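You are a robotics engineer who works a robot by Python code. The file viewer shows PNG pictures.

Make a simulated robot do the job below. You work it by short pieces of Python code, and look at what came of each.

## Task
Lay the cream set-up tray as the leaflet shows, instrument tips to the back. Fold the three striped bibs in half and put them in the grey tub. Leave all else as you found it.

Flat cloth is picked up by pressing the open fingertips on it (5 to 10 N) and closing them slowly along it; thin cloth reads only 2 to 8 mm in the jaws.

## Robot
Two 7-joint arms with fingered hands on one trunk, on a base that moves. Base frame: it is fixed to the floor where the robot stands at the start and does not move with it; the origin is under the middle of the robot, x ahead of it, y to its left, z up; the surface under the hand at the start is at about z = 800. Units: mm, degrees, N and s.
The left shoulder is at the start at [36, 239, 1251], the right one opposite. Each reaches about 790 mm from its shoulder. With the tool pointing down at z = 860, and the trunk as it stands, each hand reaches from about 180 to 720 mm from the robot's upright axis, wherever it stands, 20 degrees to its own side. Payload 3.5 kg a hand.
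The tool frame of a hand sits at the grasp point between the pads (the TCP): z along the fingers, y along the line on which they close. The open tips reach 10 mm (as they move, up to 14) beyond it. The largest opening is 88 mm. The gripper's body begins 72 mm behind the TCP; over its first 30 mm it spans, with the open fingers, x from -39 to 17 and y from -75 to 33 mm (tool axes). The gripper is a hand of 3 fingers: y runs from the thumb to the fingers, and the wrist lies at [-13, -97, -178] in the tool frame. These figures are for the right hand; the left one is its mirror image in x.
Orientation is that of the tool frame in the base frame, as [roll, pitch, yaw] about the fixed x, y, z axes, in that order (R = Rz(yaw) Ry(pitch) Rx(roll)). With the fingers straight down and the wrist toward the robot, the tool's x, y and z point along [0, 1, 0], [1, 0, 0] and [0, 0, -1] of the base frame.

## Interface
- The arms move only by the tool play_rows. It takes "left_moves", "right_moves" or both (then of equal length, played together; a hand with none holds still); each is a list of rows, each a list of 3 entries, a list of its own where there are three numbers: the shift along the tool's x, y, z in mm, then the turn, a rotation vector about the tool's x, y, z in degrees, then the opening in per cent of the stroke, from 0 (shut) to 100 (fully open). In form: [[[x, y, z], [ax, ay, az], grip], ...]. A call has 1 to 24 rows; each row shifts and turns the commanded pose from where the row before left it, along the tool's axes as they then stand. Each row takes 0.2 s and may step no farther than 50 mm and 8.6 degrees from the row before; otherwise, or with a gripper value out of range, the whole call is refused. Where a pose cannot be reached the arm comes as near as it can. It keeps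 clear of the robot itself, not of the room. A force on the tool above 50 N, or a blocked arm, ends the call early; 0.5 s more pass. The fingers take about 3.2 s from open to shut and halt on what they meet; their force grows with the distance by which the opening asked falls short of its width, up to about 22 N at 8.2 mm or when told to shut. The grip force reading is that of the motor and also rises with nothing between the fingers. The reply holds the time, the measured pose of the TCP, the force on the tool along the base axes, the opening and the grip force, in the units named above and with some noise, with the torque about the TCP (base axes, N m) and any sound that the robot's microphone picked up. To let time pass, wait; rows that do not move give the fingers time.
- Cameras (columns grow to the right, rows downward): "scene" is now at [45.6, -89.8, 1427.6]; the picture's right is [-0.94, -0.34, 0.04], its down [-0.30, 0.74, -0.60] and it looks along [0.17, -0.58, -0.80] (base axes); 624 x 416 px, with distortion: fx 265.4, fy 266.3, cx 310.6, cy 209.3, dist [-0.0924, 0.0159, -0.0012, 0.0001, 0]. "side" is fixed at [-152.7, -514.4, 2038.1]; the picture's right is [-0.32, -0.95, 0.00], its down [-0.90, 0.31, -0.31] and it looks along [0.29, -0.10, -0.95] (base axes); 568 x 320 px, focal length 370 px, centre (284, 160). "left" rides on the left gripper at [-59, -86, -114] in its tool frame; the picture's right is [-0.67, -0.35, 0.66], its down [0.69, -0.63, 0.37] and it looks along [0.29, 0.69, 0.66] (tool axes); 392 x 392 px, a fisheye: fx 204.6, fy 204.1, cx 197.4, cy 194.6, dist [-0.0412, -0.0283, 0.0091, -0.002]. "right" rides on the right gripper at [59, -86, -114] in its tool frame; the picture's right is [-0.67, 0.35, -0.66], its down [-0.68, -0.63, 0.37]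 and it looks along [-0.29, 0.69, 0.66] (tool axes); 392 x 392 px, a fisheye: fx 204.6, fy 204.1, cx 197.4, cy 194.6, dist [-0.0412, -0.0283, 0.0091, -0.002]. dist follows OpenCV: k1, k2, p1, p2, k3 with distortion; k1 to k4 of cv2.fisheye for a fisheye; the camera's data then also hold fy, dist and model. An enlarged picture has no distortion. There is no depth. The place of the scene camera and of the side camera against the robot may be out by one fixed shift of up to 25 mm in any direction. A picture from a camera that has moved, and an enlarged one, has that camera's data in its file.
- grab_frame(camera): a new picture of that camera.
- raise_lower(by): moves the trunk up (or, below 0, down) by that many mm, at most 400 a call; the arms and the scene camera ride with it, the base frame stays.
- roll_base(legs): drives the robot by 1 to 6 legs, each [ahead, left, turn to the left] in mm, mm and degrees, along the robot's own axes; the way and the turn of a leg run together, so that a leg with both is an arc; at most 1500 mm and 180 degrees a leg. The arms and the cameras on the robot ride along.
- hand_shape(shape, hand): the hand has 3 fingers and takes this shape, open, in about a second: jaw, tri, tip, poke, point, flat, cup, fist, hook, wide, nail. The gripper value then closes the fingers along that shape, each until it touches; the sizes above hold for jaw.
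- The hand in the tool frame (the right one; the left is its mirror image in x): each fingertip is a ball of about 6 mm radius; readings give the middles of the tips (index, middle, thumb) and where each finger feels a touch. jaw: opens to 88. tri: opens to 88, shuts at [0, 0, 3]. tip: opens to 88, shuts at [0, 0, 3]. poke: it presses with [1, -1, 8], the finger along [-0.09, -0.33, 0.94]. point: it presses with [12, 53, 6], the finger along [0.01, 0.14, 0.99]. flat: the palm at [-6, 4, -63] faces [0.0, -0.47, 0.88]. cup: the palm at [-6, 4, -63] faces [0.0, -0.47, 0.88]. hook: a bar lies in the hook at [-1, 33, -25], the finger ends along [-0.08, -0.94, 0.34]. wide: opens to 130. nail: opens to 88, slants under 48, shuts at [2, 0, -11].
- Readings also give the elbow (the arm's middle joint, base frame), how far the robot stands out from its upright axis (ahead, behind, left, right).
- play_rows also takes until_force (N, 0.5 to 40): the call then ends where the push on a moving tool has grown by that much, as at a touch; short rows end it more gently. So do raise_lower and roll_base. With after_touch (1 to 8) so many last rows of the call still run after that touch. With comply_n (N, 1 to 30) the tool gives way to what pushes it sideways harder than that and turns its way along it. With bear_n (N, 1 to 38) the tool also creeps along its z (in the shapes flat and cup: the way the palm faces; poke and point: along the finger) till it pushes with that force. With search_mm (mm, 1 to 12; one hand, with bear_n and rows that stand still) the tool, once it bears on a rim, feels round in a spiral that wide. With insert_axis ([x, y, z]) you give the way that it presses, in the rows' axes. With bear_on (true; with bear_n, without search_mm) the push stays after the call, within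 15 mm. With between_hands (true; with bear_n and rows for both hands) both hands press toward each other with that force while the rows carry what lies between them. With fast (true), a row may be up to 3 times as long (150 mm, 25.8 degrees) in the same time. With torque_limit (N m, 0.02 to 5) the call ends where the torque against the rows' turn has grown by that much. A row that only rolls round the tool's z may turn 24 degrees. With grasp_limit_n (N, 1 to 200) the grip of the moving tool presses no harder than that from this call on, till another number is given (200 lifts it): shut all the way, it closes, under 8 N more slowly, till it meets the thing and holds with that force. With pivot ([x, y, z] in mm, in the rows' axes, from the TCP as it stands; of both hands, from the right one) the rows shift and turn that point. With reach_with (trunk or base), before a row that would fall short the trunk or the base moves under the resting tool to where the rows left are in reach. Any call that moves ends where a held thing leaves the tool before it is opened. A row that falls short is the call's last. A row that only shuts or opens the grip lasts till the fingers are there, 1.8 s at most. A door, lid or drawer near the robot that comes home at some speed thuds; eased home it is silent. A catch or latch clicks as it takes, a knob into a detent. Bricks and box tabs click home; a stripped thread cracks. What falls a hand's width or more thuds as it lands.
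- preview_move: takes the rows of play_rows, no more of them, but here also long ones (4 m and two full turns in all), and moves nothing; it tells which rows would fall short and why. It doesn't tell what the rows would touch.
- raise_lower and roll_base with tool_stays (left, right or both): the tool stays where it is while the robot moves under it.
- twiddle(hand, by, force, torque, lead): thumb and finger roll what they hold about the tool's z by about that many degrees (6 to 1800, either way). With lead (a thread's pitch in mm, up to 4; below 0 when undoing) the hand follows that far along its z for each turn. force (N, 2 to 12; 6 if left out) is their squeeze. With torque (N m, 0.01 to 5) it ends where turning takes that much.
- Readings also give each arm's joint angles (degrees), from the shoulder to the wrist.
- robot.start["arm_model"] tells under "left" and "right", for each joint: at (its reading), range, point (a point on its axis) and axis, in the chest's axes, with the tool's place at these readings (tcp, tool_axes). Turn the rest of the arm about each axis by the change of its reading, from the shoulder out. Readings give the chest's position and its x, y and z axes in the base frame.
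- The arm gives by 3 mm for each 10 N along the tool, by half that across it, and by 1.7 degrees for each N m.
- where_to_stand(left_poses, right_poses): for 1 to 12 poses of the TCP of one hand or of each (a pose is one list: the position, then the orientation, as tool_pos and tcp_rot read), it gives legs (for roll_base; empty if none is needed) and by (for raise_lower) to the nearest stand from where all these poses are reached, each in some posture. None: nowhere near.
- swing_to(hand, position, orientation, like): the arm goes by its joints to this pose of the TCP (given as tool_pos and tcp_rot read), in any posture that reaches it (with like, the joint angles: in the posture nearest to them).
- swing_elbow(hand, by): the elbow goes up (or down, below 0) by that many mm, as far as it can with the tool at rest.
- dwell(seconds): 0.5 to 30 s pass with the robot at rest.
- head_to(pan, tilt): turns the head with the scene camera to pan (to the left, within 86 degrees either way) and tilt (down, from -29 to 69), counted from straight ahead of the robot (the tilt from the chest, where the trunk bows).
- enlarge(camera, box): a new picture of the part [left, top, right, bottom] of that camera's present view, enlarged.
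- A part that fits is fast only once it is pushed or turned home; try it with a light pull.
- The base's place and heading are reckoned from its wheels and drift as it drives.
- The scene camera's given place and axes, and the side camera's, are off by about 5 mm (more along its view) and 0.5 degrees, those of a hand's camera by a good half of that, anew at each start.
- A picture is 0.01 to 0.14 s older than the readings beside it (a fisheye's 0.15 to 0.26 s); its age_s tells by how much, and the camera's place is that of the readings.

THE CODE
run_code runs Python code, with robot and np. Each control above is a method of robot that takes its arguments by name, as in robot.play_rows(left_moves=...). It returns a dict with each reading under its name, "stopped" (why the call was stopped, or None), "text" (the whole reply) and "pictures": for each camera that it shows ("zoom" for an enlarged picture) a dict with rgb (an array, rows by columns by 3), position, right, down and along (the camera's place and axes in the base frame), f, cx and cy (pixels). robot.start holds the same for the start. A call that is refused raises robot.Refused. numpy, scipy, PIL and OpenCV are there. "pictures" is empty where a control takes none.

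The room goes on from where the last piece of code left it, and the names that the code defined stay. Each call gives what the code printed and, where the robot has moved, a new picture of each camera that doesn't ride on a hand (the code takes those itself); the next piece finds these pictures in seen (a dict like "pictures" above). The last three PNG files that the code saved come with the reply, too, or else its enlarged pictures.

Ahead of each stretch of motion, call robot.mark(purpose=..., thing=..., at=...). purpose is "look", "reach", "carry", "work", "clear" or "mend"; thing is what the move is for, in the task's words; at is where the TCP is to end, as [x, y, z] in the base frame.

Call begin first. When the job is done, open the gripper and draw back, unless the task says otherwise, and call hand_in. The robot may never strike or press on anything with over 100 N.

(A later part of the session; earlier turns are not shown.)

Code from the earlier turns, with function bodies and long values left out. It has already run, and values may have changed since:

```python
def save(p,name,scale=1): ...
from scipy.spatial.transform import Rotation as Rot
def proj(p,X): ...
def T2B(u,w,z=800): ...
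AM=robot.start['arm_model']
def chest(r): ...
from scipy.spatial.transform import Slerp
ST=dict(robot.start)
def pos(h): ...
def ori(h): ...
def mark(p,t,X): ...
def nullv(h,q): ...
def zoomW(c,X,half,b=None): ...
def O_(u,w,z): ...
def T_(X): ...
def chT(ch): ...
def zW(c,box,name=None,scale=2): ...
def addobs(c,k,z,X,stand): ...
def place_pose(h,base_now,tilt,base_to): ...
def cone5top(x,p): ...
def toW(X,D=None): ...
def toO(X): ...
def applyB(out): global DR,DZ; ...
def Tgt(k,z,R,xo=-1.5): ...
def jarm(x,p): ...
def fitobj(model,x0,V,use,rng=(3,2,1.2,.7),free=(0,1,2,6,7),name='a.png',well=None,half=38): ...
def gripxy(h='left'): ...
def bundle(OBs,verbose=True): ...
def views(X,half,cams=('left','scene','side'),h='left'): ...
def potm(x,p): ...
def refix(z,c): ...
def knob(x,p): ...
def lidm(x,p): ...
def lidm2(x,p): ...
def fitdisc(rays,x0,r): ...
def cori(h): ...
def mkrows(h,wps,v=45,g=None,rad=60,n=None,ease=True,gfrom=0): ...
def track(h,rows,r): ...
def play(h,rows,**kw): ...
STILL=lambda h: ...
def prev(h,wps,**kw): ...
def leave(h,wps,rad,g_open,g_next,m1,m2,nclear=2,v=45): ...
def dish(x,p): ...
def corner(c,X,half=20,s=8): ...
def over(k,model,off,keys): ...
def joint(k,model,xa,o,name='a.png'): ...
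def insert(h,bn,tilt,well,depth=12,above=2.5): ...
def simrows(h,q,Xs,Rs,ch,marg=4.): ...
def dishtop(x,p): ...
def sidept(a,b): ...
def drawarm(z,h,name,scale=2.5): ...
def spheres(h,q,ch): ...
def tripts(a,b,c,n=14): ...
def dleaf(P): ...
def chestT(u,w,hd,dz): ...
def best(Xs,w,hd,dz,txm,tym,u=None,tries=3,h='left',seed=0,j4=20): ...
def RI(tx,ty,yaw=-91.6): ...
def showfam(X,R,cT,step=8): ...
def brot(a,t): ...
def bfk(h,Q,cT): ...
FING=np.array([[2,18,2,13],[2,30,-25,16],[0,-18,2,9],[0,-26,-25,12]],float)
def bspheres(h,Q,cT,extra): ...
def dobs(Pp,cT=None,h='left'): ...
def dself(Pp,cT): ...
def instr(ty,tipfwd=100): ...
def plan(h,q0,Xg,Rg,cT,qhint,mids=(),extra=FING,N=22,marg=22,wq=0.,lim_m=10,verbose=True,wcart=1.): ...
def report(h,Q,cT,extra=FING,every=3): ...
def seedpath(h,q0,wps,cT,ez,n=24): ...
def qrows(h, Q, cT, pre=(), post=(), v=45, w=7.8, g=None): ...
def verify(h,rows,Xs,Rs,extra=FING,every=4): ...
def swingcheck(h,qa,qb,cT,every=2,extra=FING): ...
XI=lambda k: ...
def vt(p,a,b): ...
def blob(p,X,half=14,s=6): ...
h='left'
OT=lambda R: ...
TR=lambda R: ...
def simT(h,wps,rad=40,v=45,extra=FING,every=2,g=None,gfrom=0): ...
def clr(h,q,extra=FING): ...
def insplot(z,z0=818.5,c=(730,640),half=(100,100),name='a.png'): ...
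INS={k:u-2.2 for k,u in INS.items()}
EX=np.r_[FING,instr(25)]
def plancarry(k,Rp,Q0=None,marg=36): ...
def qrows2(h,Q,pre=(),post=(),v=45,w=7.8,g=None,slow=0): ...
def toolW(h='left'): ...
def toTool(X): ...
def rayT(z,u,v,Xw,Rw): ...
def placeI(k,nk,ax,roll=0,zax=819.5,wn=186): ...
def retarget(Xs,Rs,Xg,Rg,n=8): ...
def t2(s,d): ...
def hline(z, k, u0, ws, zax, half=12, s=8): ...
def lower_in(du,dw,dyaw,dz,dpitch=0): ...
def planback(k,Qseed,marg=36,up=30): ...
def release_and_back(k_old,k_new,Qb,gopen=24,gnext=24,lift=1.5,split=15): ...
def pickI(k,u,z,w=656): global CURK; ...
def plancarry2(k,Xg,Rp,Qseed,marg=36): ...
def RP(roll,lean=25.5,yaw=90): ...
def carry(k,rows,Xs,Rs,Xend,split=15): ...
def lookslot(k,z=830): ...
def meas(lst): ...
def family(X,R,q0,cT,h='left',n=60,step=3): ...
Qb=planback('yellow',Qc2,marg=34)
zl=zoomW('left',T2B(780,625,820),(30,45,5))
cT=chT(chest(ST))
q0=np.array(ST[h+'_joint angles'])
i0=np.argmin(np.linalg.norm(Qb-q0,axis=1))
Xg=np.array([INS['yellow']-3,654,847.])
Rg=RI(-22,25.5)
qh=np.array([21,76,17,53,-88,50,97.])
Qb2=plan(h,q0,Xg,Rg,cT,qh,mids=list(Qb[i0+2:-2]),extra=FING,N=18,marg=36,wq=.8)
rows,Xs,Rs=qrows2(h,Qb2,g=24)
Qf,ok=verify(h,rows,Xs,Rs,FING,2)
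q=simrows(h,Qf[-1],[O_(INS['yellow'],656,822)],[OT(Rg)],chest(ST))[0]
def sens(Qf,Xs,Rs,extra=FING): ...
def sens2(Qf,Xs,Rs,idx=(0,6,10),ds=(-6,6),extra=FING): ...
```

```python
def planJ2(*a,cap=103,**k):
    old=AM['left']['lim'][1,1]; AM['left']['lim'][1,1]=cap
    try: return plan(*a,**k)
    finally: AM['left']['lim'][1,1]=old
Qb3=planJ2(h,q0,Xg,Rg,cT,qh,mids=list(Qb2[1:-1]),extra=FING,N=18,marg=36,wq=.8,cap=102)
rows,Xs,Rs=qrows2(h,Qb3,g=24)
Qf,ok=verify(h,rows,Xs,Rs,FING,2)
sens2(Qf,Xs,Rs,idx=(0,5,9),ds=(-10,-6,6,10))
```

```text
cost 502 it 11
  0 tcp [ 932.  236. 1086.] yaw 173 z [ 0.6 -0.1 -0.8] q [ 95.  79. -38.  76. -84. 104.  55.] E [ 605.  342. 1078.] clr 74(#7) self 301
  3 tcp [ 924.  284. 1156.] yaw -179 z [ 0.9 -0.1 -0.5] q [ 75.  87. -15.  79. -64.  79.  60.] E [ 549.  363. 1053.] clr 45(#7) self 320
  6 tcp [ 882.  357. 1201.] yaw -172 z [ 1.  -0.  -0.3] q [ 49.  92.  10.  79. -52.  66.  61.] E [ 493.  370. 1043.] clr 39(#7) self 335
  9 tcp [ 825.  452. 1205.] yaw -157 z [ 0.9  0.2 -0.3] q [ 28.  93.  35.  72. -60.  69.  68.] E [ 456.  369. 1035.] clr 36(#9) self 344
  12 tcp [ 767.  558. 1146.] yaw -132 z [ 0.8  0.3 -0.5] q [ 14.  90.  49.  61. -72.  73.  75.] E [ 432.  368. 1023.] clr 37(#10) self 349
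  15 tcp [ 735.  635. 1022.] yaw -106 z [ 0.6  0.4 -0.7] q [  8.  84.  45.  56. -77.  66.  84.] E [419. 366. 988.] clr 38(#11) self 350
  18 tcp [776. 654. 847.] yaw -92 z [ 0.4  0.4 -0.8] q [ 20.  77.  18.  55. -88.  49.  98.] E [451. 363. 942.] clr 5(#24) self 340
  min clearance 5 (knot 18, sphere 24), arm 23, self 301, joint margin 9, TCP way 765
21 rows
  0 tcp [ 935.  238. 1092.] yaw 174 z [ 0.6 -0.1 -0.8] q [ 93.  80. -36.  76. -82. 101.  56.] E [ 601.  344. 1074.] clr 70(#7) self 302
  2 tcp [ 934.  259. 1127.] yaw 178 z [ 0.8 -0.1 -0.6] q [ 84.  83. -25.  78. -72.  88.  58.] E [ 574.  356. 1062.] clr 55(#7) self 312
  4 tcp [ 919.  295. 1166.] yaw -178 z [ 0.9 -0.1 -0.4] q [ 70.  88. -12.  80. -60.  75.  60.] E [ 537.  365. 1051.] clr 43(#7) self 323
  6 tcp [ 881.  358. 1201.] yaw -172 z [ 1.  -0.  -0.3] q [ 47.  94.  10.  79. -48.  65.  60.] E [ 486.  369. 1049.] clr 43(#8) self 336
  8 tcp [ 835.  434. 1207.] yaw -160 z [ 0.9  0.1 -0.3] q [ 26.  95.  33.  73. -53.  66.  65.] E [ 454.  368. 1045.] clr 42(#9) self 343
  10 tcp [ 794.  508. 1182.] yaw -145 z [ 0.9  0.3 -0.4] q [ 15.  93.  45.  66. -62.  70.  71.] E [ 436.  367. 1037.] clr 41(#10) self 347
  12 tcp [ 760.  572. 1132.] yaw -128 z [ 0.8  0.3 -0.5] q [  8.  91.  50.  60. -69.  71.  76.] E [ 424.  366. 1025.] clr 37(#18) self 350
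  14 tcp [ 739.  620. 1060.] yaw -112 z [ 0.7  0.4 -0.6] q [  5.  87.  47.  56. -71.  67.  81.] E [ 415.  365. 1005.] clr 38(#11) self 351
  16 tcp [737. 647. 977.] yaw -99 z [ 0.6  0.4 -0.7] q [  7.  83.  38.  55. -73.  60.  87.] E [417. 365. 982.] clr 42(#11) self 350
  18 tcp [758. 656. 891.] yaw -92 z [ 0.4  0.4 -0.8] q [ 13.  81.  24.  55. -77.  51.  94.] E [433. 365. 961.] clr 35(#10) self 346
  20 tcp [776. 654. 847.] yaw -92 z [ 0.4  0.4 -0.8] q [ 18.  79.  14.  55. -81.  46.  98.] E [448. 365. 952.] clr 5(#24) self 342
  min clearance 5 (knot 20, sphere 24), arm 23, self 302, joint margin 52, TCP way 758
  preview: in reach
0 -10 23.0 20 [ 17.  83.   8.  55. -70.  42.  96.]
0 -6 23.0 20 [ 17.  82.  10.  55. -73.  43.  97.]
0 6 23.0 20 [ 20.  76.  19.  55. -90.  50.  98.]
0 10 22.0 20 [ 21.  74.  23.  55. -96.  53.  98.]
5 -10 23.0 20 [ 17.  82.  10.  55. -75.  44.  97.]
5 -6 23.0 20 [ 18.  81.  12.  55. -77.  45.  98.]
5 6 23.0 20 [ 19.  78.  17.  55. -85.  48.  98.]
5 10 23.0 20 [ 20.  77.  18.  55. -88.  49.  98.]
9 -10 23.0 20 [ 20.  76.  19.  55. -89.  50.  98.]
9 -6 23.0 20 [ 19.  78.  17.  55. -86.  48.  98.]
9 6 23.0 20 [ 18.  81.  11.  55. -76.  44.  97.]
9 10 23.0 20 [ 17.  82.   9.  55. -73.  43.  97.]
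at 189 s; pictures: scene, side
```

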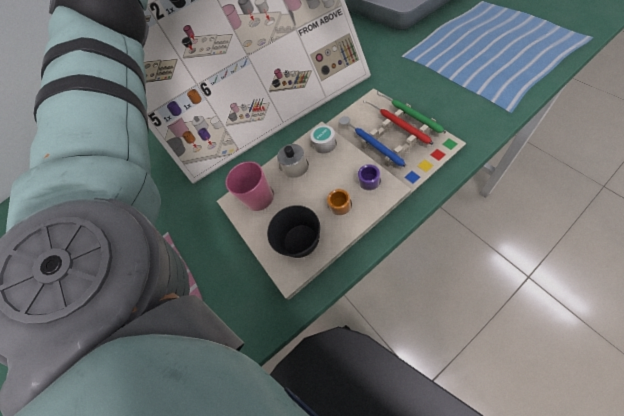

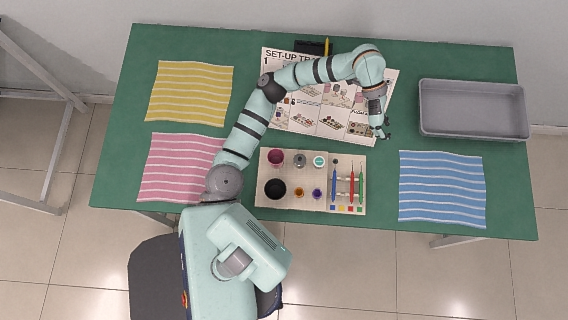

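```python
mark('reach','yellow instrument',O_(INS['yellow'],656,821))
r=play(h,rows+STILL(h)); print(T_(pos(h)),clr(h,ST['left_joint angles']))
zl=zoomW('left',T2B(780,625,820),(30,45,5)); save(zl,'b.png',2); insplot(zl)
print(hline(zl,'yellow',779,[612,620,645,655,665],818.5,half=16))
save(zoomW('side',T2B(600,520,950),(150,150,100)),'c.png',2)
```

```text
left t 193.8 stop None pos [ 590.2 -928.5  848. ] rot [155.7, -23.3, -14.6] F [0.1, 0.3, 0.3] gap 20.3 gf 0.0 q [19.5, 79.2, 14.4, 53.8, -81.5, 47.3, 96.9] elbow [450.0, -513.0, 952.0] chest [-63.5, -342.6, 1018.3]
   {"left joints allow a turn about the tool's z of": [30.0, -10.0]}
[777.19 654.63 847.59] [136. 137. 133. 131. 122. 111.  68.  49.  32.  25.  31.  48.  70.  74.  84.  58.  71.  81.  45.  80.  60.  39.  16.  41.   6.  22.]
[[612.   780.19  21.88]
 [620.   780.    23.25]
 [645.   781.38  22.5 ]
 [655.   781.69  22.38]
 [665.   781.88  22.5 ]]
at 194 s; pictures: scene, side, b.png, a.png, c.png
```

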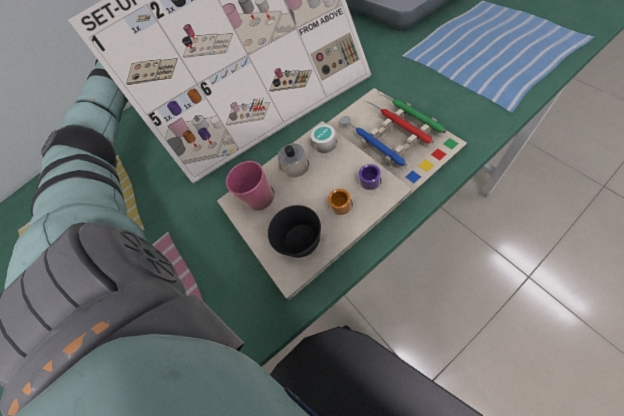

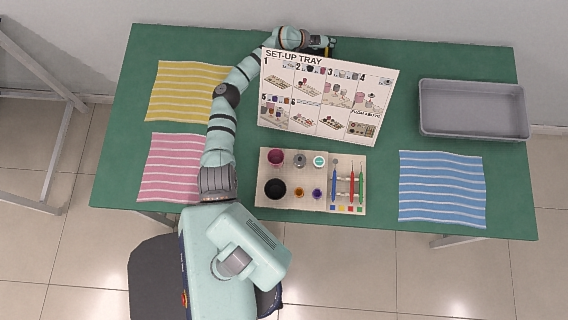

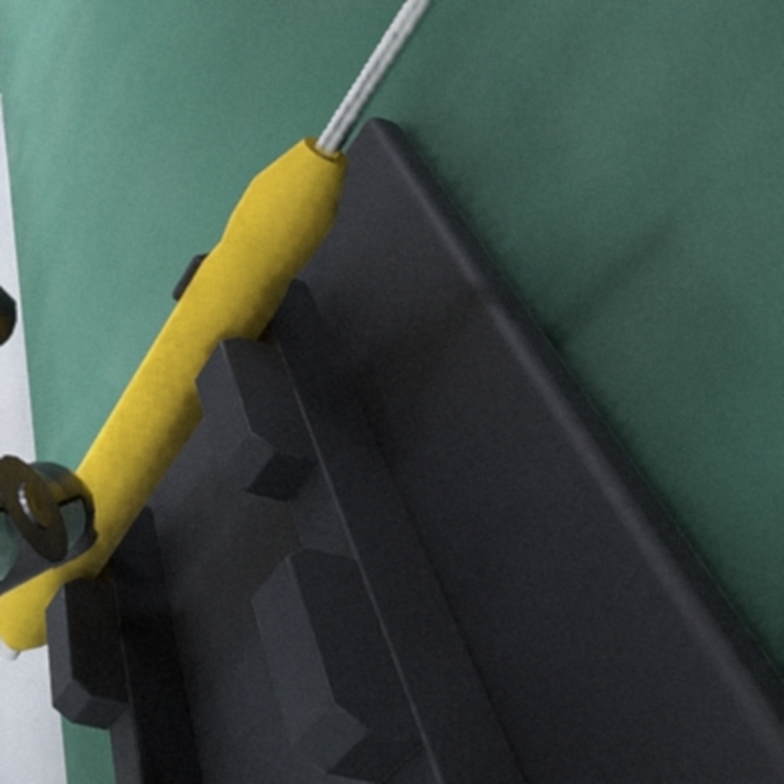

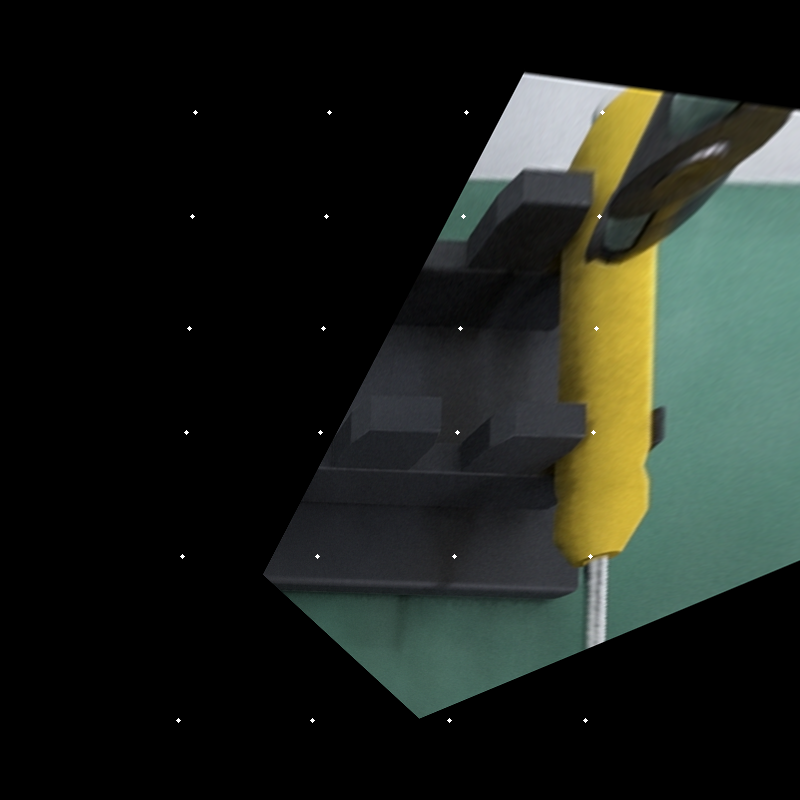

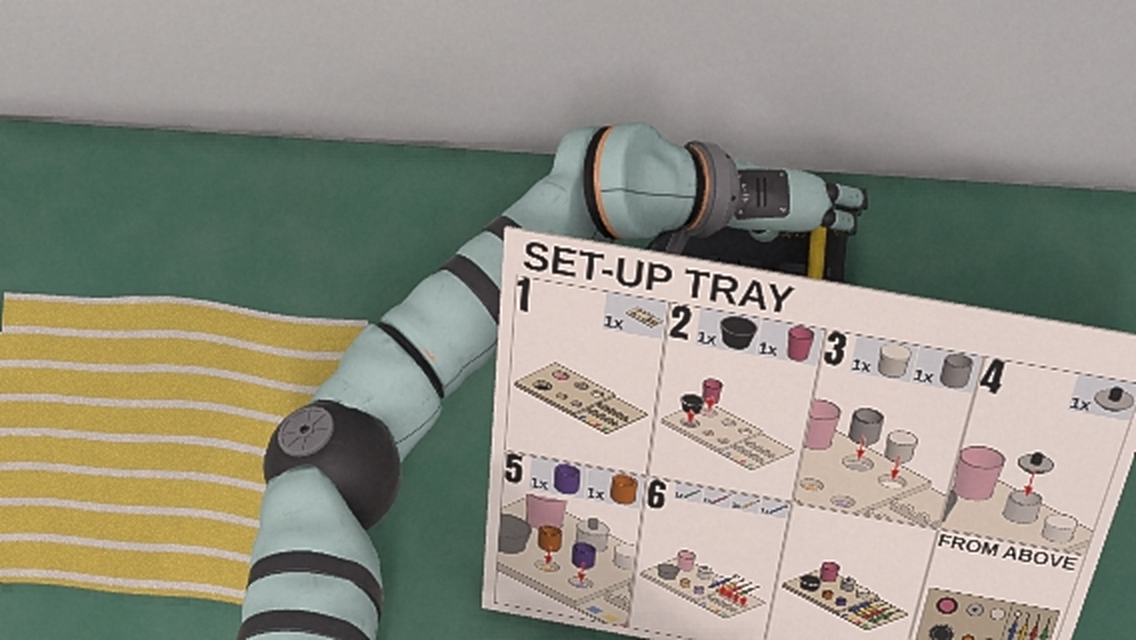

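```python
r=pickI('yellow',779.4,821.5)
zl=zW('left',[130,90,340,300],'b.png',2)
Rp=RP(-6,25)
cT=chT(chest(ST)); X0=T_(pos(h)); R0=TR(cori(h))
q1=simrows(h,ST[h+'_joint angles'],[O_(*(X0+[-3,-1,26]))],[OT(R0)],chest(ST))[0]
qe=np.array([100,57,-80,77,-104,147,-37.])
seed=list(Qb3[::-1][2:])+[np.array([103,64,-58,80,-98,130,15.]),qe]
Qc=planJ2(h,q1,np.array([856,130.5,846.]),Rp,cT,qe,mids=seed[:-1],extra=EX,N=24,marg=36,cap=104)
rows,Xs,Rs=qrows2(h,Qc,pre=True,slow=7)
Qf,ok=verify(h,rows,Xs,Rs,EX,0)
q=simrows(h,Qf[-1],[O_(856,131,820)],[OT(Rp)],chest(ST))[0]; print(q.round(),clr(h,q))
sens2(Qf,Xs,Rs,idx=(0,6,12),ds=(-8,8))
```

```text
left t 195.6 stop None pos [ 590.2 -930.9  822.9] rot [156.1, -22.9, -14.8] F [-1.4, 0.3, 1.9] gap 20.5 gf 0.0 q [22.0, 76.6, 12.4, 51.2, -81.3, 47.1, 93.8] elbow [445.0, -520.0, 940.0] chest [-63.7, -342.4, 1018.3]
   {'left_touch': [None, None, [-1.9, -19.1, 10.0]], "left joints allow a turn about the tool's z of": [20.0, -10.0]}
[779.4  655.57 822.49]
left t 197.3 stop None pos [ 590.3 -931.2  822.1] rot [156.1, -23.0, -14.8] F [-0.7, -0.7, 0.3] gap 6.1 gf 5.5 q [22.0, 76.6, 12.4, 51.2, -81.3, 47.0, 93.7] elbow [444.0, -520.0, 940.0] chest [-63.6, -342.7, 1018.3]
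   {'left_mean force': [-0.77, -0.14, 0.71], 'left_touch': [[-4.0, 3.5, 0.1], [8.5, 4.9, 3.2], [1.4, -6.7, 1.5]], 'right_mean force': [0.44, 0.35, -1.21], "left joints allow a turn about the tool's z of": [20.0, -10.0]}
[[-5.2, 5.0, 2.6], [9.0, 9.2, 3.1], [-0.2, -10.6, 2.3]] [[-4.0, 3.5, 0.1], [8.5, 4.9, 3.2], [1.4, -6.7, 1.5]] [779.64 655.78 821.69]
cost 1599 it 11
  0 tcp [777. 655. 848.] yaw -92 z [ 0.4  0.4 -0.8] q [ 19.  80.  14.  54. -81.  47.  98.] E [450. 366. 952.] clr 5(#24) self 342
  3 tcp [ 746.  620. 1026.] yaw -103 z [ 0.7  0.2 -0.7] q [ 13.  86.  37.  49. -67.  72.  84.] E [432. 369. 997.] clr 39(#11) self 349
  6 tcp [ 758.  552. 1156.] yaw -135 z [ 0.9  0.1 -0.5] q [ 23.  93.  38.  49. -61.  85.  72.] E [ 448.  370. 1035.] clr 36(#10) self 345
  9 tcp [ 786.  453. 1219.] yaw -168 z [ 0.9 -0.1 -0.3] q [ 38.  95.  27.  57. -54.  90.  59.] E [ 468.  369. 1051.] clr 36(#9) self 340
  12 tcp [ 815.  360. 1207.] yaw 172 z [ 0.9 -0.3 -0.3] q [ 55.  94.   8.  66. -53. 100.  45.] E [ 495.  369. 1055.] clr 36(#8) self 333
  15 tcp [ 840.  284. 1152.] yaw 156 z [ 0.8 -0.4 -0.5] q [ 72.  87. -10.  72. -65. 115.  30.] E [ 540.  365. 1051.] clr 37(#7) self 322
  18 tcp [ 859.  220. 1076.] yaw 137 z [ 0.5 -0.5 -0.7] q [ 84.  79. -27.  75. -81. 132.  11.] E [ 594.  352. 1047.] clr 47(#7) self 299
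  21 tcp [867. 168. 981.] yaw 115 z [ 0.2 -0.5 -0.8] q [ 91.  70. -48.  78. -97. 147. -13.] E [ 644.  329. 1042.] clr 63(#7) self 291
  24 tcp [856. 130. 846.] yaw 90 z [-0.1 -0.4 -0.9] q [  96.   58.  -75.   77. -111.  152.  -39.] E [ 699.  288. 1024.] clr 10(#24) self 270
  min clearance 5 (knot 0, sphere 24), arm 23, self 270, joint margin 9, TCP way 1003
31 rows
  min clearance -14 (knot 0, sphere 24), arm 24, self 270, joint margin 12, TCP way 1023
  preview: in reach
[  93.   57.  -74.   76. -111.  149.  -38.] [137. 124. 106.  96.  96. 101.  84.  75.  84.  92.  99. 106. 113. 113. 110.  40.  66.  87.  65.  99.  30.  25. -16.   7. -17.   4.]
0 -8 24.0 1 [  97.   58.  -75.   77. -110.  152.  -38.]
0 8 24.0 1 [  96.   58.  -74.   77. -112.  153.  -39.]
6 -8 40.0 6 [  97.   58.  -75.   77. -110.  152.  -38.]
6 8 30.0 12 [  96.   58.  -74.   77. -112.  153.  -39.]
12 -8 43.0 19 [  97.   58.  -75.   77. -110.  152.  -38.]
12 8 31.0 12 [  96.   58.  -74.   77. -112.  153.  -39.]
at 197 s; pictures: scene, side, b.png
```

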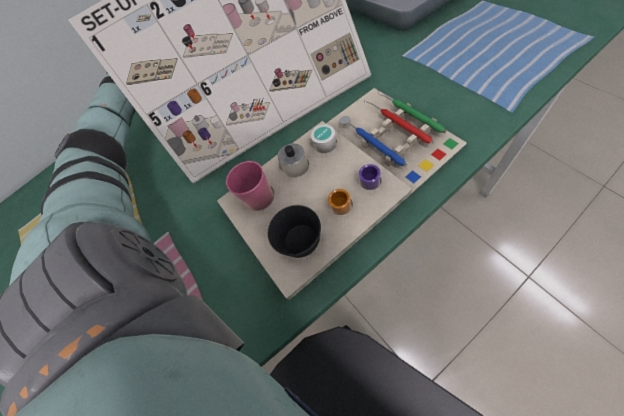

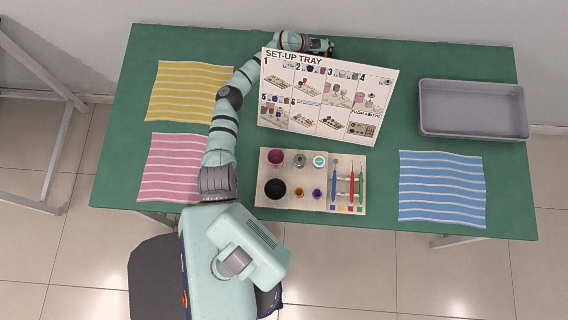

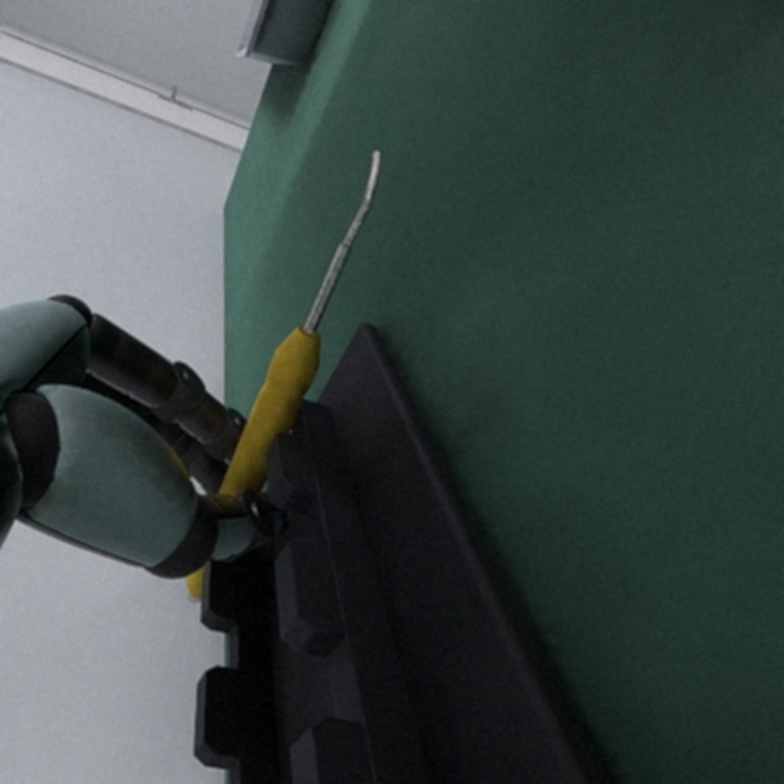

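```python
r=carry('yellow',rows,Xs,Rs,(856,131,821),split=14)
V=lookslot('yellow')
```

```text
left t 200.8 stop None pos [ 378.9 -854.7 1222.9] rot [117.5, -46.4, -52.0] F [1.1, 1.4, 1.4] gap 3.7 gf 5.9 q [40.8, 95.3, 23.7, 58.6, -51.8, 92.2, 55.5] elbow [444.0, -534.0, 1055.0] chest [-63.5, -342.6, 1018.1]
   {'left_touch': [[-4.1, 3.1, -4.4], [9.2, 3.0, 1.7], [2.5, -6.7, -0.9]], "left joints allow a turn about the tool's z of": [270.0, -70.0]}
17 rows
  min clearance 10 (knot 16, sphere 24), arm 38, self 270, joint margin 11, TCP way 493
  preview: in reach
left t 205.3 stop None pos [  76.9 -798.1  844.8] rot [173.4, -24.8, 160.2] F [-1.7, 2.9, 0.0] gap 4.6 gf 5.3 q [98.8, 59.1, -79.3, 77.4, -105.2, 147.7, -36.7] elbow [282.0, -711.0, 1036.0] chest [-64.9, -343.6, 1017.8]
   {'left_touch': [[-2.7, 5.3, -6.4], [9.5, 2.3, 1.7], [2.1, -6.4, -1.2]], "left joints allow a turn about the tool's z of": [190.0, -150.0]}
[857.44 131.15 844.39] [[-4.0, 3.8, 2.3], [10.0, 7.2, 3.0], [0.2, -8.9, 1.4]]
at 205 s; pictures: scene, side, a.png, b.png, c.png
```

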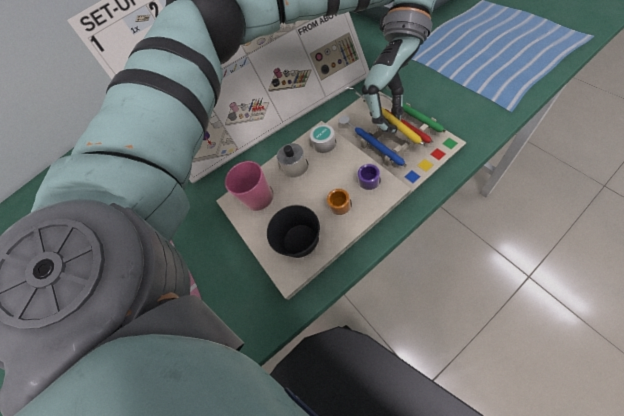

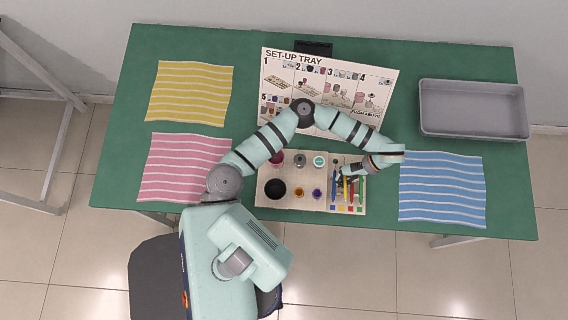

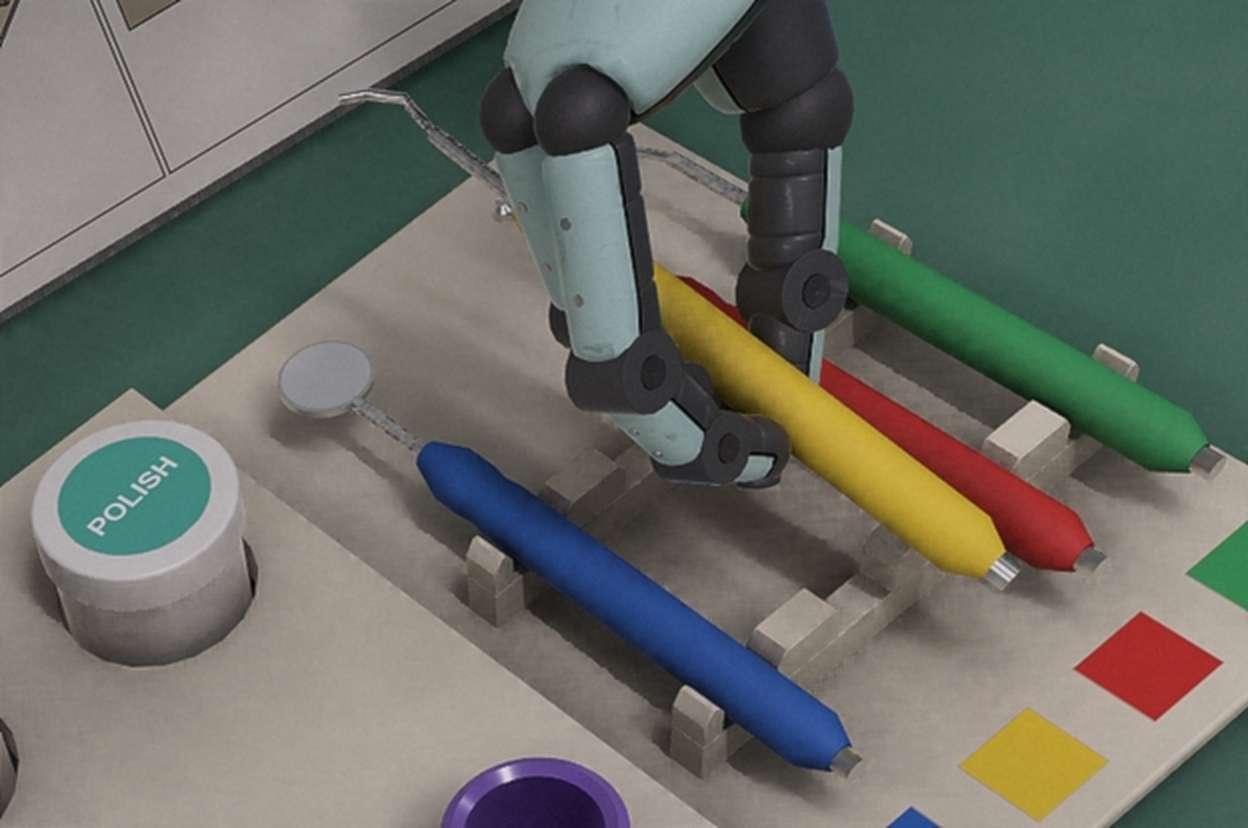

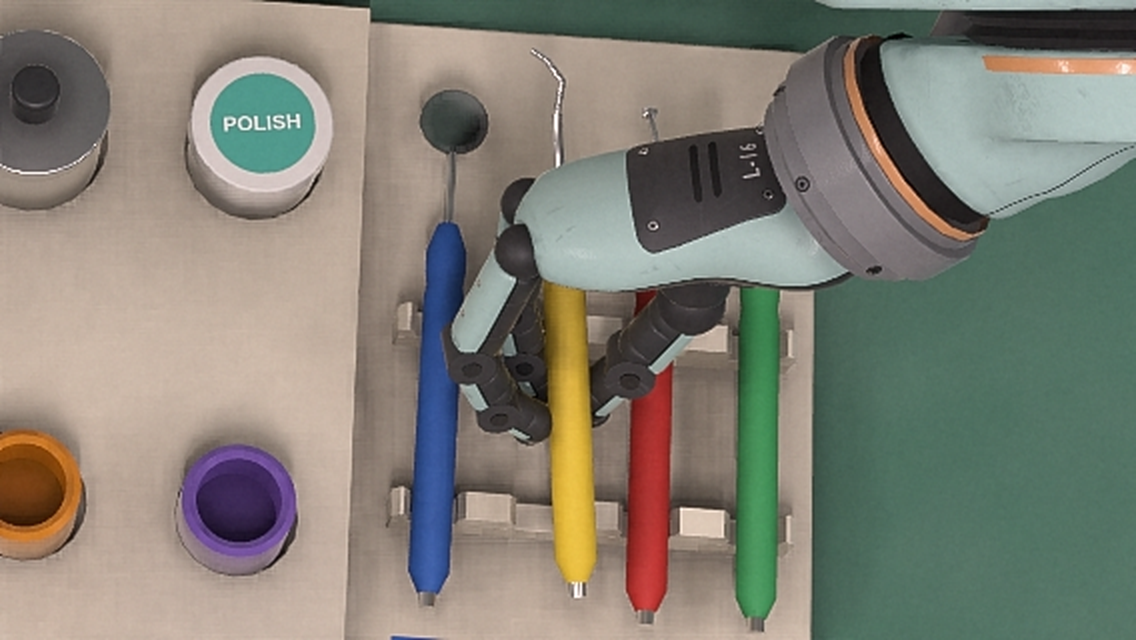

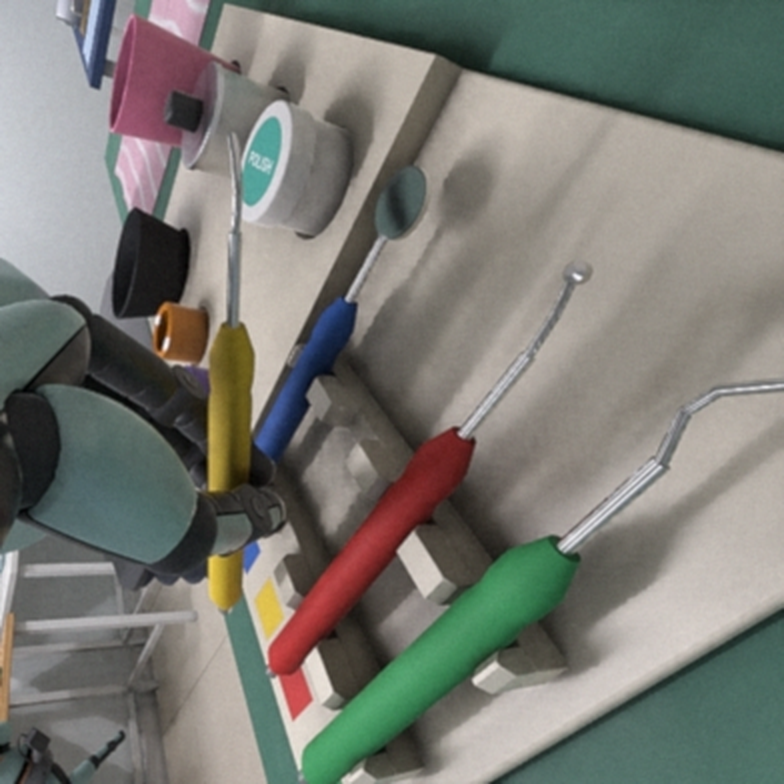

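```python
Xw,Rw=toolW()
M=meas([('butt',(1011,577),(578,594)),('knee',(432,135),(557,118)),('redbutt',(1099,562),(646,620)),('mPIP',(653,372),(471,369)),('mDIP',(728,449),(498,419)),('thIP',(815,291),(630,381))])
d=M['knee']-M['butt']; print('yaw',np.degrees(np.arctan2(-d[0],d[1])),'pitch',np.degrees(np.arcsin(d[2]/np.linalg.norm(d))),np.linalg.norm(d))
for c in V: pass
print(proj(V['left'],T2B(*M['knee']))*2, proj(V['left'],T2B(*M['butt']))*2)
```

```text
butt [864.4  75.5 831.9] [45.6 -7.9 34.1] [0.3, 0.3]
knee [848.8 202.  871.2] [-53.4  10.9 -53.3] [0.4, 0.4]
redbutt [885.4  71.8 820.5] [ 45.2 -29.9  44.1] [0.5, 0.5]
mPIP [827.  126.  876.7] [ 16.7  33.7 -24.2] [0.4, 0.4]
mDIP [837.5 117.8 856.1] [16.  21.2 -3.1] [0.4, 0.4]
thIP [873.3 131.2 857.3] [  6.1 -14.5 -13.1] [0.2, 0.2]
yaw 7.040139415256253 pitch 17.143205646411495 133.43450454870433
[[225.42 237.13]] [[219.35 603.35]]
at 205 s; pictures: none, as the robot has not moved
```

```python
X0=T_(pos(h)); R0=TR(ori(h)); dn=d/np.linalg.norm(d); C0=M['butt']+dn*56.5
print(C0,R0.T@(C0-X0))
off=R0.T@np.array([-1.2,0,-2])
def fing(op):
    o=np.array([0,1,0.])
    ch={'m':[np.array([10,7.2,3])+off+o*op*.7,np.array([10,21.2,-3.1])+o*op*.7,np.array([10,33.7,-24.2])+o*op*.5,np.array([7,29,-66.])],
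        'i':[np.array([-4,3.8,2.3])+off+o*op*1.2,np.array([-4.6,13.5,-8.3])+o*op*1.2,np.array([-5.5,23,-30])+o*op,np.array([-8,28,-66.])],
        't':[np.array([.2,-8.9,1.4])+off-o*op*.7,np.array([0,-14.5,-13.1])-o*op*.7,np.array([0,-22,-45])-o*op*.3]}
    return {k:np.concatenate([np.linspace(a,b,8) for a,b in zip(v[:-1],v[1:])]) for k,v in ch.items()}
def bx(P,lo,hi):
    dd=np.maximum(np.array(lo)-P,P-np.array(hi)); return np.linalg.norm(np.maximum(dd,0),axis=1)+np.minimum(dd.max(1),0)
def final(resid,droll,zc,wc=129):
    tgt=np.array([0,np.cos(np.radians(resid)),np.sin(np.radians(resid))]); c=np.cross(dn,tgt); Rr=Rot.from_rotvec(c/np.linalg.norm(c)*np.arcsin(np.linalg.norm(c)))
    Rr=(Rot.from_rotvec(tgt*np.radians(droll))*Rr).as_matrix(); R=Rr@R0; X=np.array([855,wc,zc])+Rr@(X0-C0); return X,R
for resid in(0,3,6):
  for droll in(0,4,8):
    zc=819.7+28*np.tan(np.radians(resid))+1.5
    X,R=final(resid,droll,zc); s=''
    for op in(0,7):
        for k,Pn in fing(op).items():
            Pw=X+Pn@R.T; nb=min(np.hypot(Pw[:,0]-u,Pw[:,2]-819.6).min() for u in(825,885))-5.6-6.5
            rb=min(bx(Pw,(810,w-4,800),(930,w+4,821.7)).min() for w in(101.1,155.4))-6.5; pl=Pw[:,2].min()-803.3-7
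            s+=' %s[%.0f %.0f %.0f]'%(k,nb,rb,pl)
        s+=' |'
    q=simrows(h,ST['left_joint angles'],[O_(*(X0+(X-X0)*t)) for t in(.25,.5,.75,1)],[OT(r_) for r_ in Slerp([0,1],Rot.from_matrix([R0,R]))([.25,.5,.75,1]).as_matrix()],chest(ST))[-1]; c=clr(h,q)
    print(resid,droll,'z',R[:,2].round(2),s,q.round(),c[:15].min(),c[15:22].min())
```

```text
[857.8  129.06 848.55] [ 3.65  0.09 -2.9 ]
0 0 z [-0.16 -0.66 -0.74]  m[-0 9 9] i[5 1 0] t[3 7 3] | m[-3 10 10] i[-2 0 1] t[-2 7 2] | [  96.   56.  -85.   70. -101.  150.  -60.] 74.0 13.0
0 4 z [-0.21 -0.66 -0.73]  m[1 9 10] i[6 1 1] t[2 6 2] | m[-1 10 11] i[-2 1 2] t[-3 6 1] | [  98.   54.  -90.   66. -102.  155.  -66.] 73.0 10.0
0 8 z [-0.26 -0.66 -0.71]  m[2 9 11] i[6 2 1] t[1 5 2] | m[0 10 12] i[-1 2 3] t[-3 5 1] | [ 101.   51.  -98.   62. -103.  162.  -74.] 70.0 7.0
3 0 z [-0.16 -0.62 -0.77]  m[1 9 11] i[6 2 2] t[4 9 4] | m[-2 10 11] i[-2 2 3] t[-1 9 4] | [  97.   56.  -85.   71. -102.  150.  -58.] 78.0 16.0
3 4 z [-0.21 -0.62 -0.76]  m[2 9 11] i[6 3 2] t[3 8 4] | m[-0 10 12] i[-1 3 4] t[-2 8 3] | [  99.   54.  -90.   67. -103.  155.  -63.] 81.0 13.0
3 8 z [-0.26 -0.62 -0.74]  m[4 9 12] i[7 4 3] t[2 7 3] | m[1 10 13] i[-0 4 5] t[-3 7 2] | [ 102.   52.  -97.   63. -104.  161.  -70.] 77.0 10.0
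6 0 z [-0.16 -0.57 -0.8 ]  m[2 10 12] i[7 4 4] t[4 10 5] | m[-1 10 12] i[-1 4 4] t[0 10 5] | [  98.   56.  -85.   72. -104.  150.  -55.] 82.0 19.0
6 4 z [-0.21 -0.58 -0.79]  m[3 10 12] i[7 5 4] t[4 9 5] | m[1 10 13] i[0 5 5] t[-1 9 4] | [ 100.   54.  -90.   68. -104.  155.  -60.] 89.0 16.0
6 8 z [-0.26 -0.58 -0.77]  m[5 9 13] i[7 5 4] t[3 9 5] | m[2 10 14] i[1 6 6] t[-2 8 3] | [ 102.   52.  -97.   64. -104.  160.  -67.] 85.0 13.0
at 205 s; pictures: none, as the robot has not moved
```

```python
X,R=final(4,1,822.7)
Rmid=Slerp([0,1],Rot.from_matrix([R0,R]))(.5).as_matrix()
Cm=(C0+np.array([855,129,835.]))/2+[0,0,2]
Xm=Cm+Rmid@R0.T@(X0-C0)
mark('carry','yellow instrument',O_(*X))
rows,Xs,Rs=mkrows(h,[(O_(*Xm),OT(Rmid)),(O_(*(X+[0,0,12.5])),OT(R))],v=20,rad=3)
r=play(h,rows+STILL(h)); print(T_(pos(h)),X+[0,0,12.5])
V=lookslot('yellow',825)
```

```text
left t 206.4 stop None pos [  77.2 -795.3  831.3] rot [171.8, -37.8, 154.5] F [-2.0, 3.6, 0.0] gap 4.6 gf 5.9 q [99.2, 57.2, -86.4, 71.4, -102.7, 151.9, -58.3] elbow [274.0, -715.0, 1031.0] chest [-65.1, -343.8, 1017.8]
   {'left_touch': [[-2.5, 4.3, -7.1], [9.5, 3.2, 1.9], [1.7, -5.8, -0.9]], "left joints allow a turn about the tool's z of": [180.0, -170.0]}
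[854.75 130.33 830.89] [854.72 130.11 830.67]
at 206 s; pictures: scene, side, a.png, b.png, c.png
```

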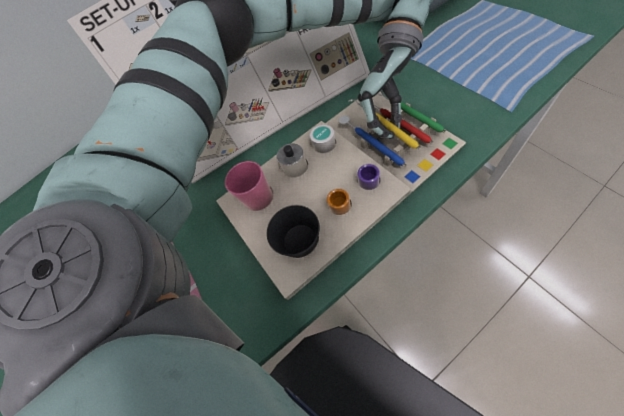

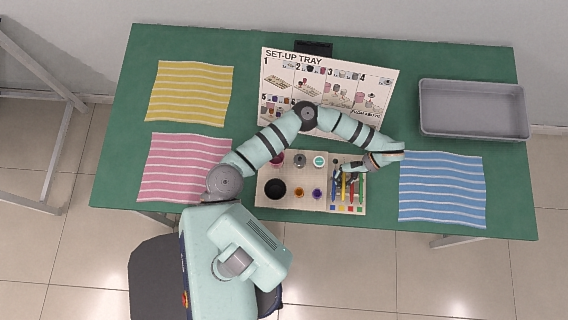

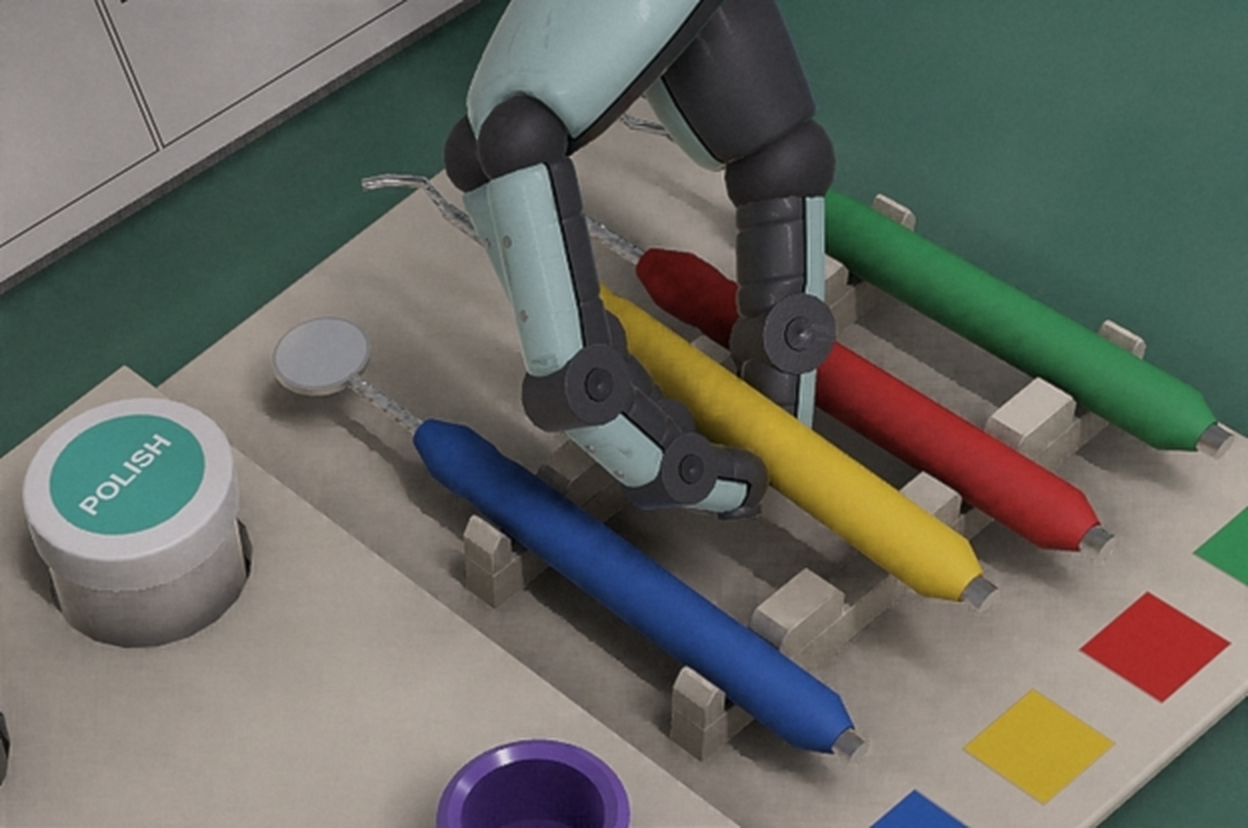

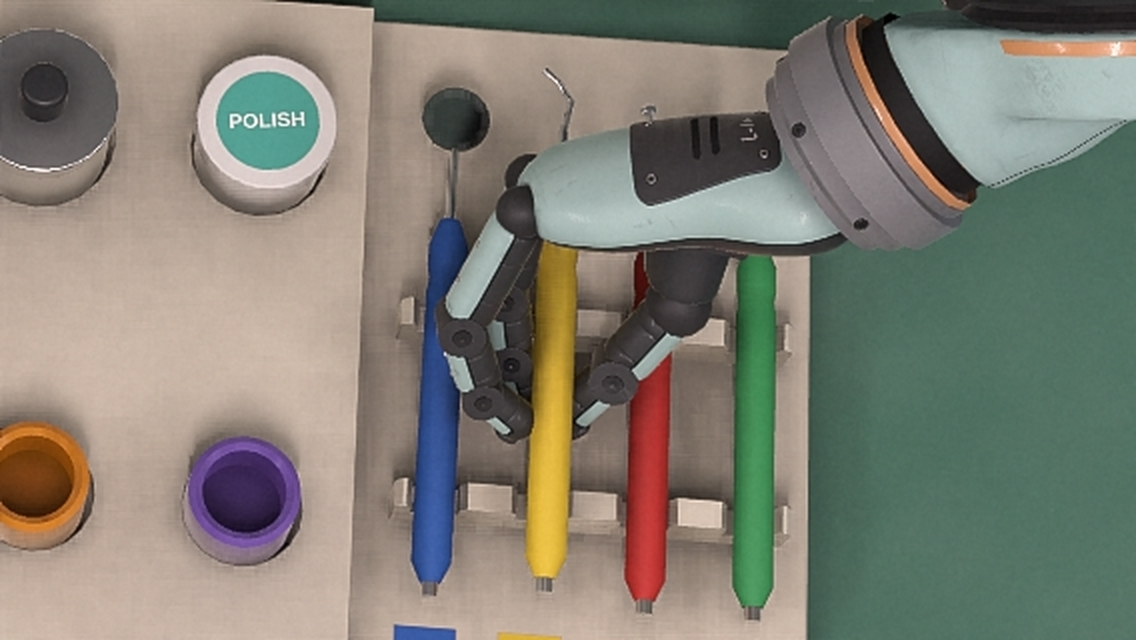

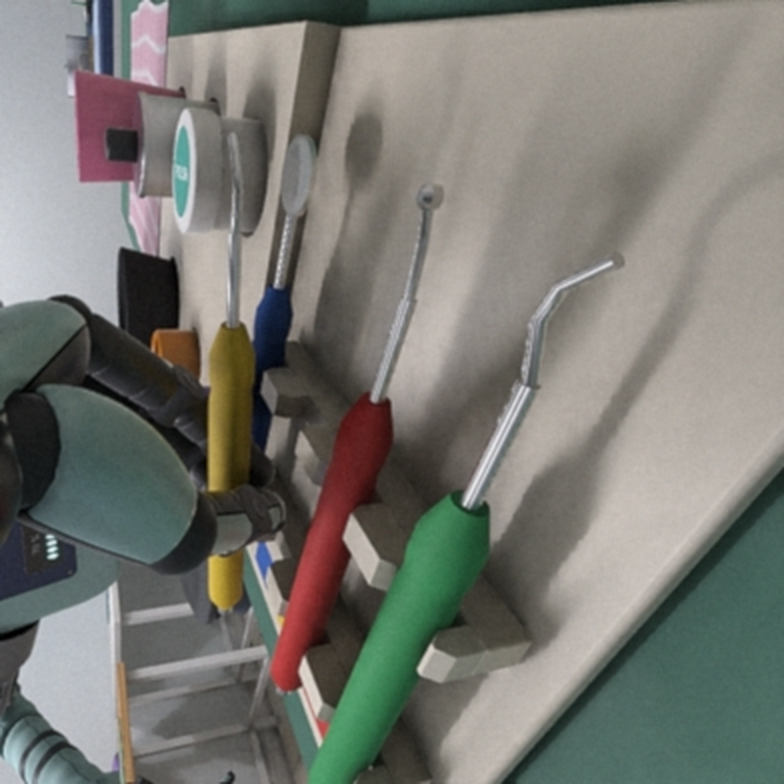

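```python
Xw,Rw=toolW()
M=meas([('butt',(987,598),(544,588)),('knee',(449,212),(565,135)),('redbutt',(1105,544),(645,610))])
dd=M['knee']-M['butt']; pit=np.degrees(np.arcsin(dd[2]/np.linalg.norm(dd))); print(pit)
zf=lambda w:M['butt'][2]-.6+(w-M['butt'][1])*np.tan(np.radians(pit))
uu=[hline(V['side'],'yellow',855,[w],zf(w),half=9)[0] for w in(90,101,112,150,160,168)]; print(np.round(uu,1).T, zf(101),zf(155))
uu=np.array(uu); pf=np.polyfit(uu[:,0]-128.25,uu[:,1],1); print(pf)
if abs(pf[1]-855)<2 and abs(pf[0])<.04:
    r=lower_in(855-pf[1],-.5,np.degrees(pf[0]),820.9-zf(101))
    V=lookslot('yellow',820)
```

```text
butt [855.1  73.5 831.1] [44.9 -7.7 33.9] [0.5, 0.5]
knee [855.7 206.3 840.4] [-54.2  10.  -53.1] [0.2, 0.2]
redbutt [885.6  71.8 819.7] [ 38.3 -39.3  38.6] [0.4, 0.4]
4.006477900778596
[[ 90.  101.  112.  150.  160.  168. ]
 [855.2 855.  855.  855.1 855.1 855.2]
 [ 11.9  12.8  12.2  12.5  12.2  10.6]] 832.4133221663637 836.1955051908295
[  0.  855.1]
left t 207.5 stop None pos [  77.  -794.9  820.2] rot [171.8, -37.7, 154.6] F [-1.7, 2.6, -0.1] gap 4.6 gf 5.8 q [97.8, 56.6, -85.9, 71.0, -102.5, 150.3, -57.3] elbow [273.0, -715.0, 1024.0] chest [-65.0, -343.7, 1017.8]
   {'left_touch': [[-3.0, 5.2, -6.6], [10.2, 3.0, 2.2], [2.4, -5.7, -0.7]], "left joints allow a turn about the tool's z of": [180.0, -170.0]}
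[854.65 129.83 819.38] [854.46 129.99 819.79] [[-3.0, 5.2, -6.6], [10.2, 3.0, 2.2], [2.4, -5.7, -0.7]]
at 207 s; pictures: scene, side, a.png, b.png, c.png
```

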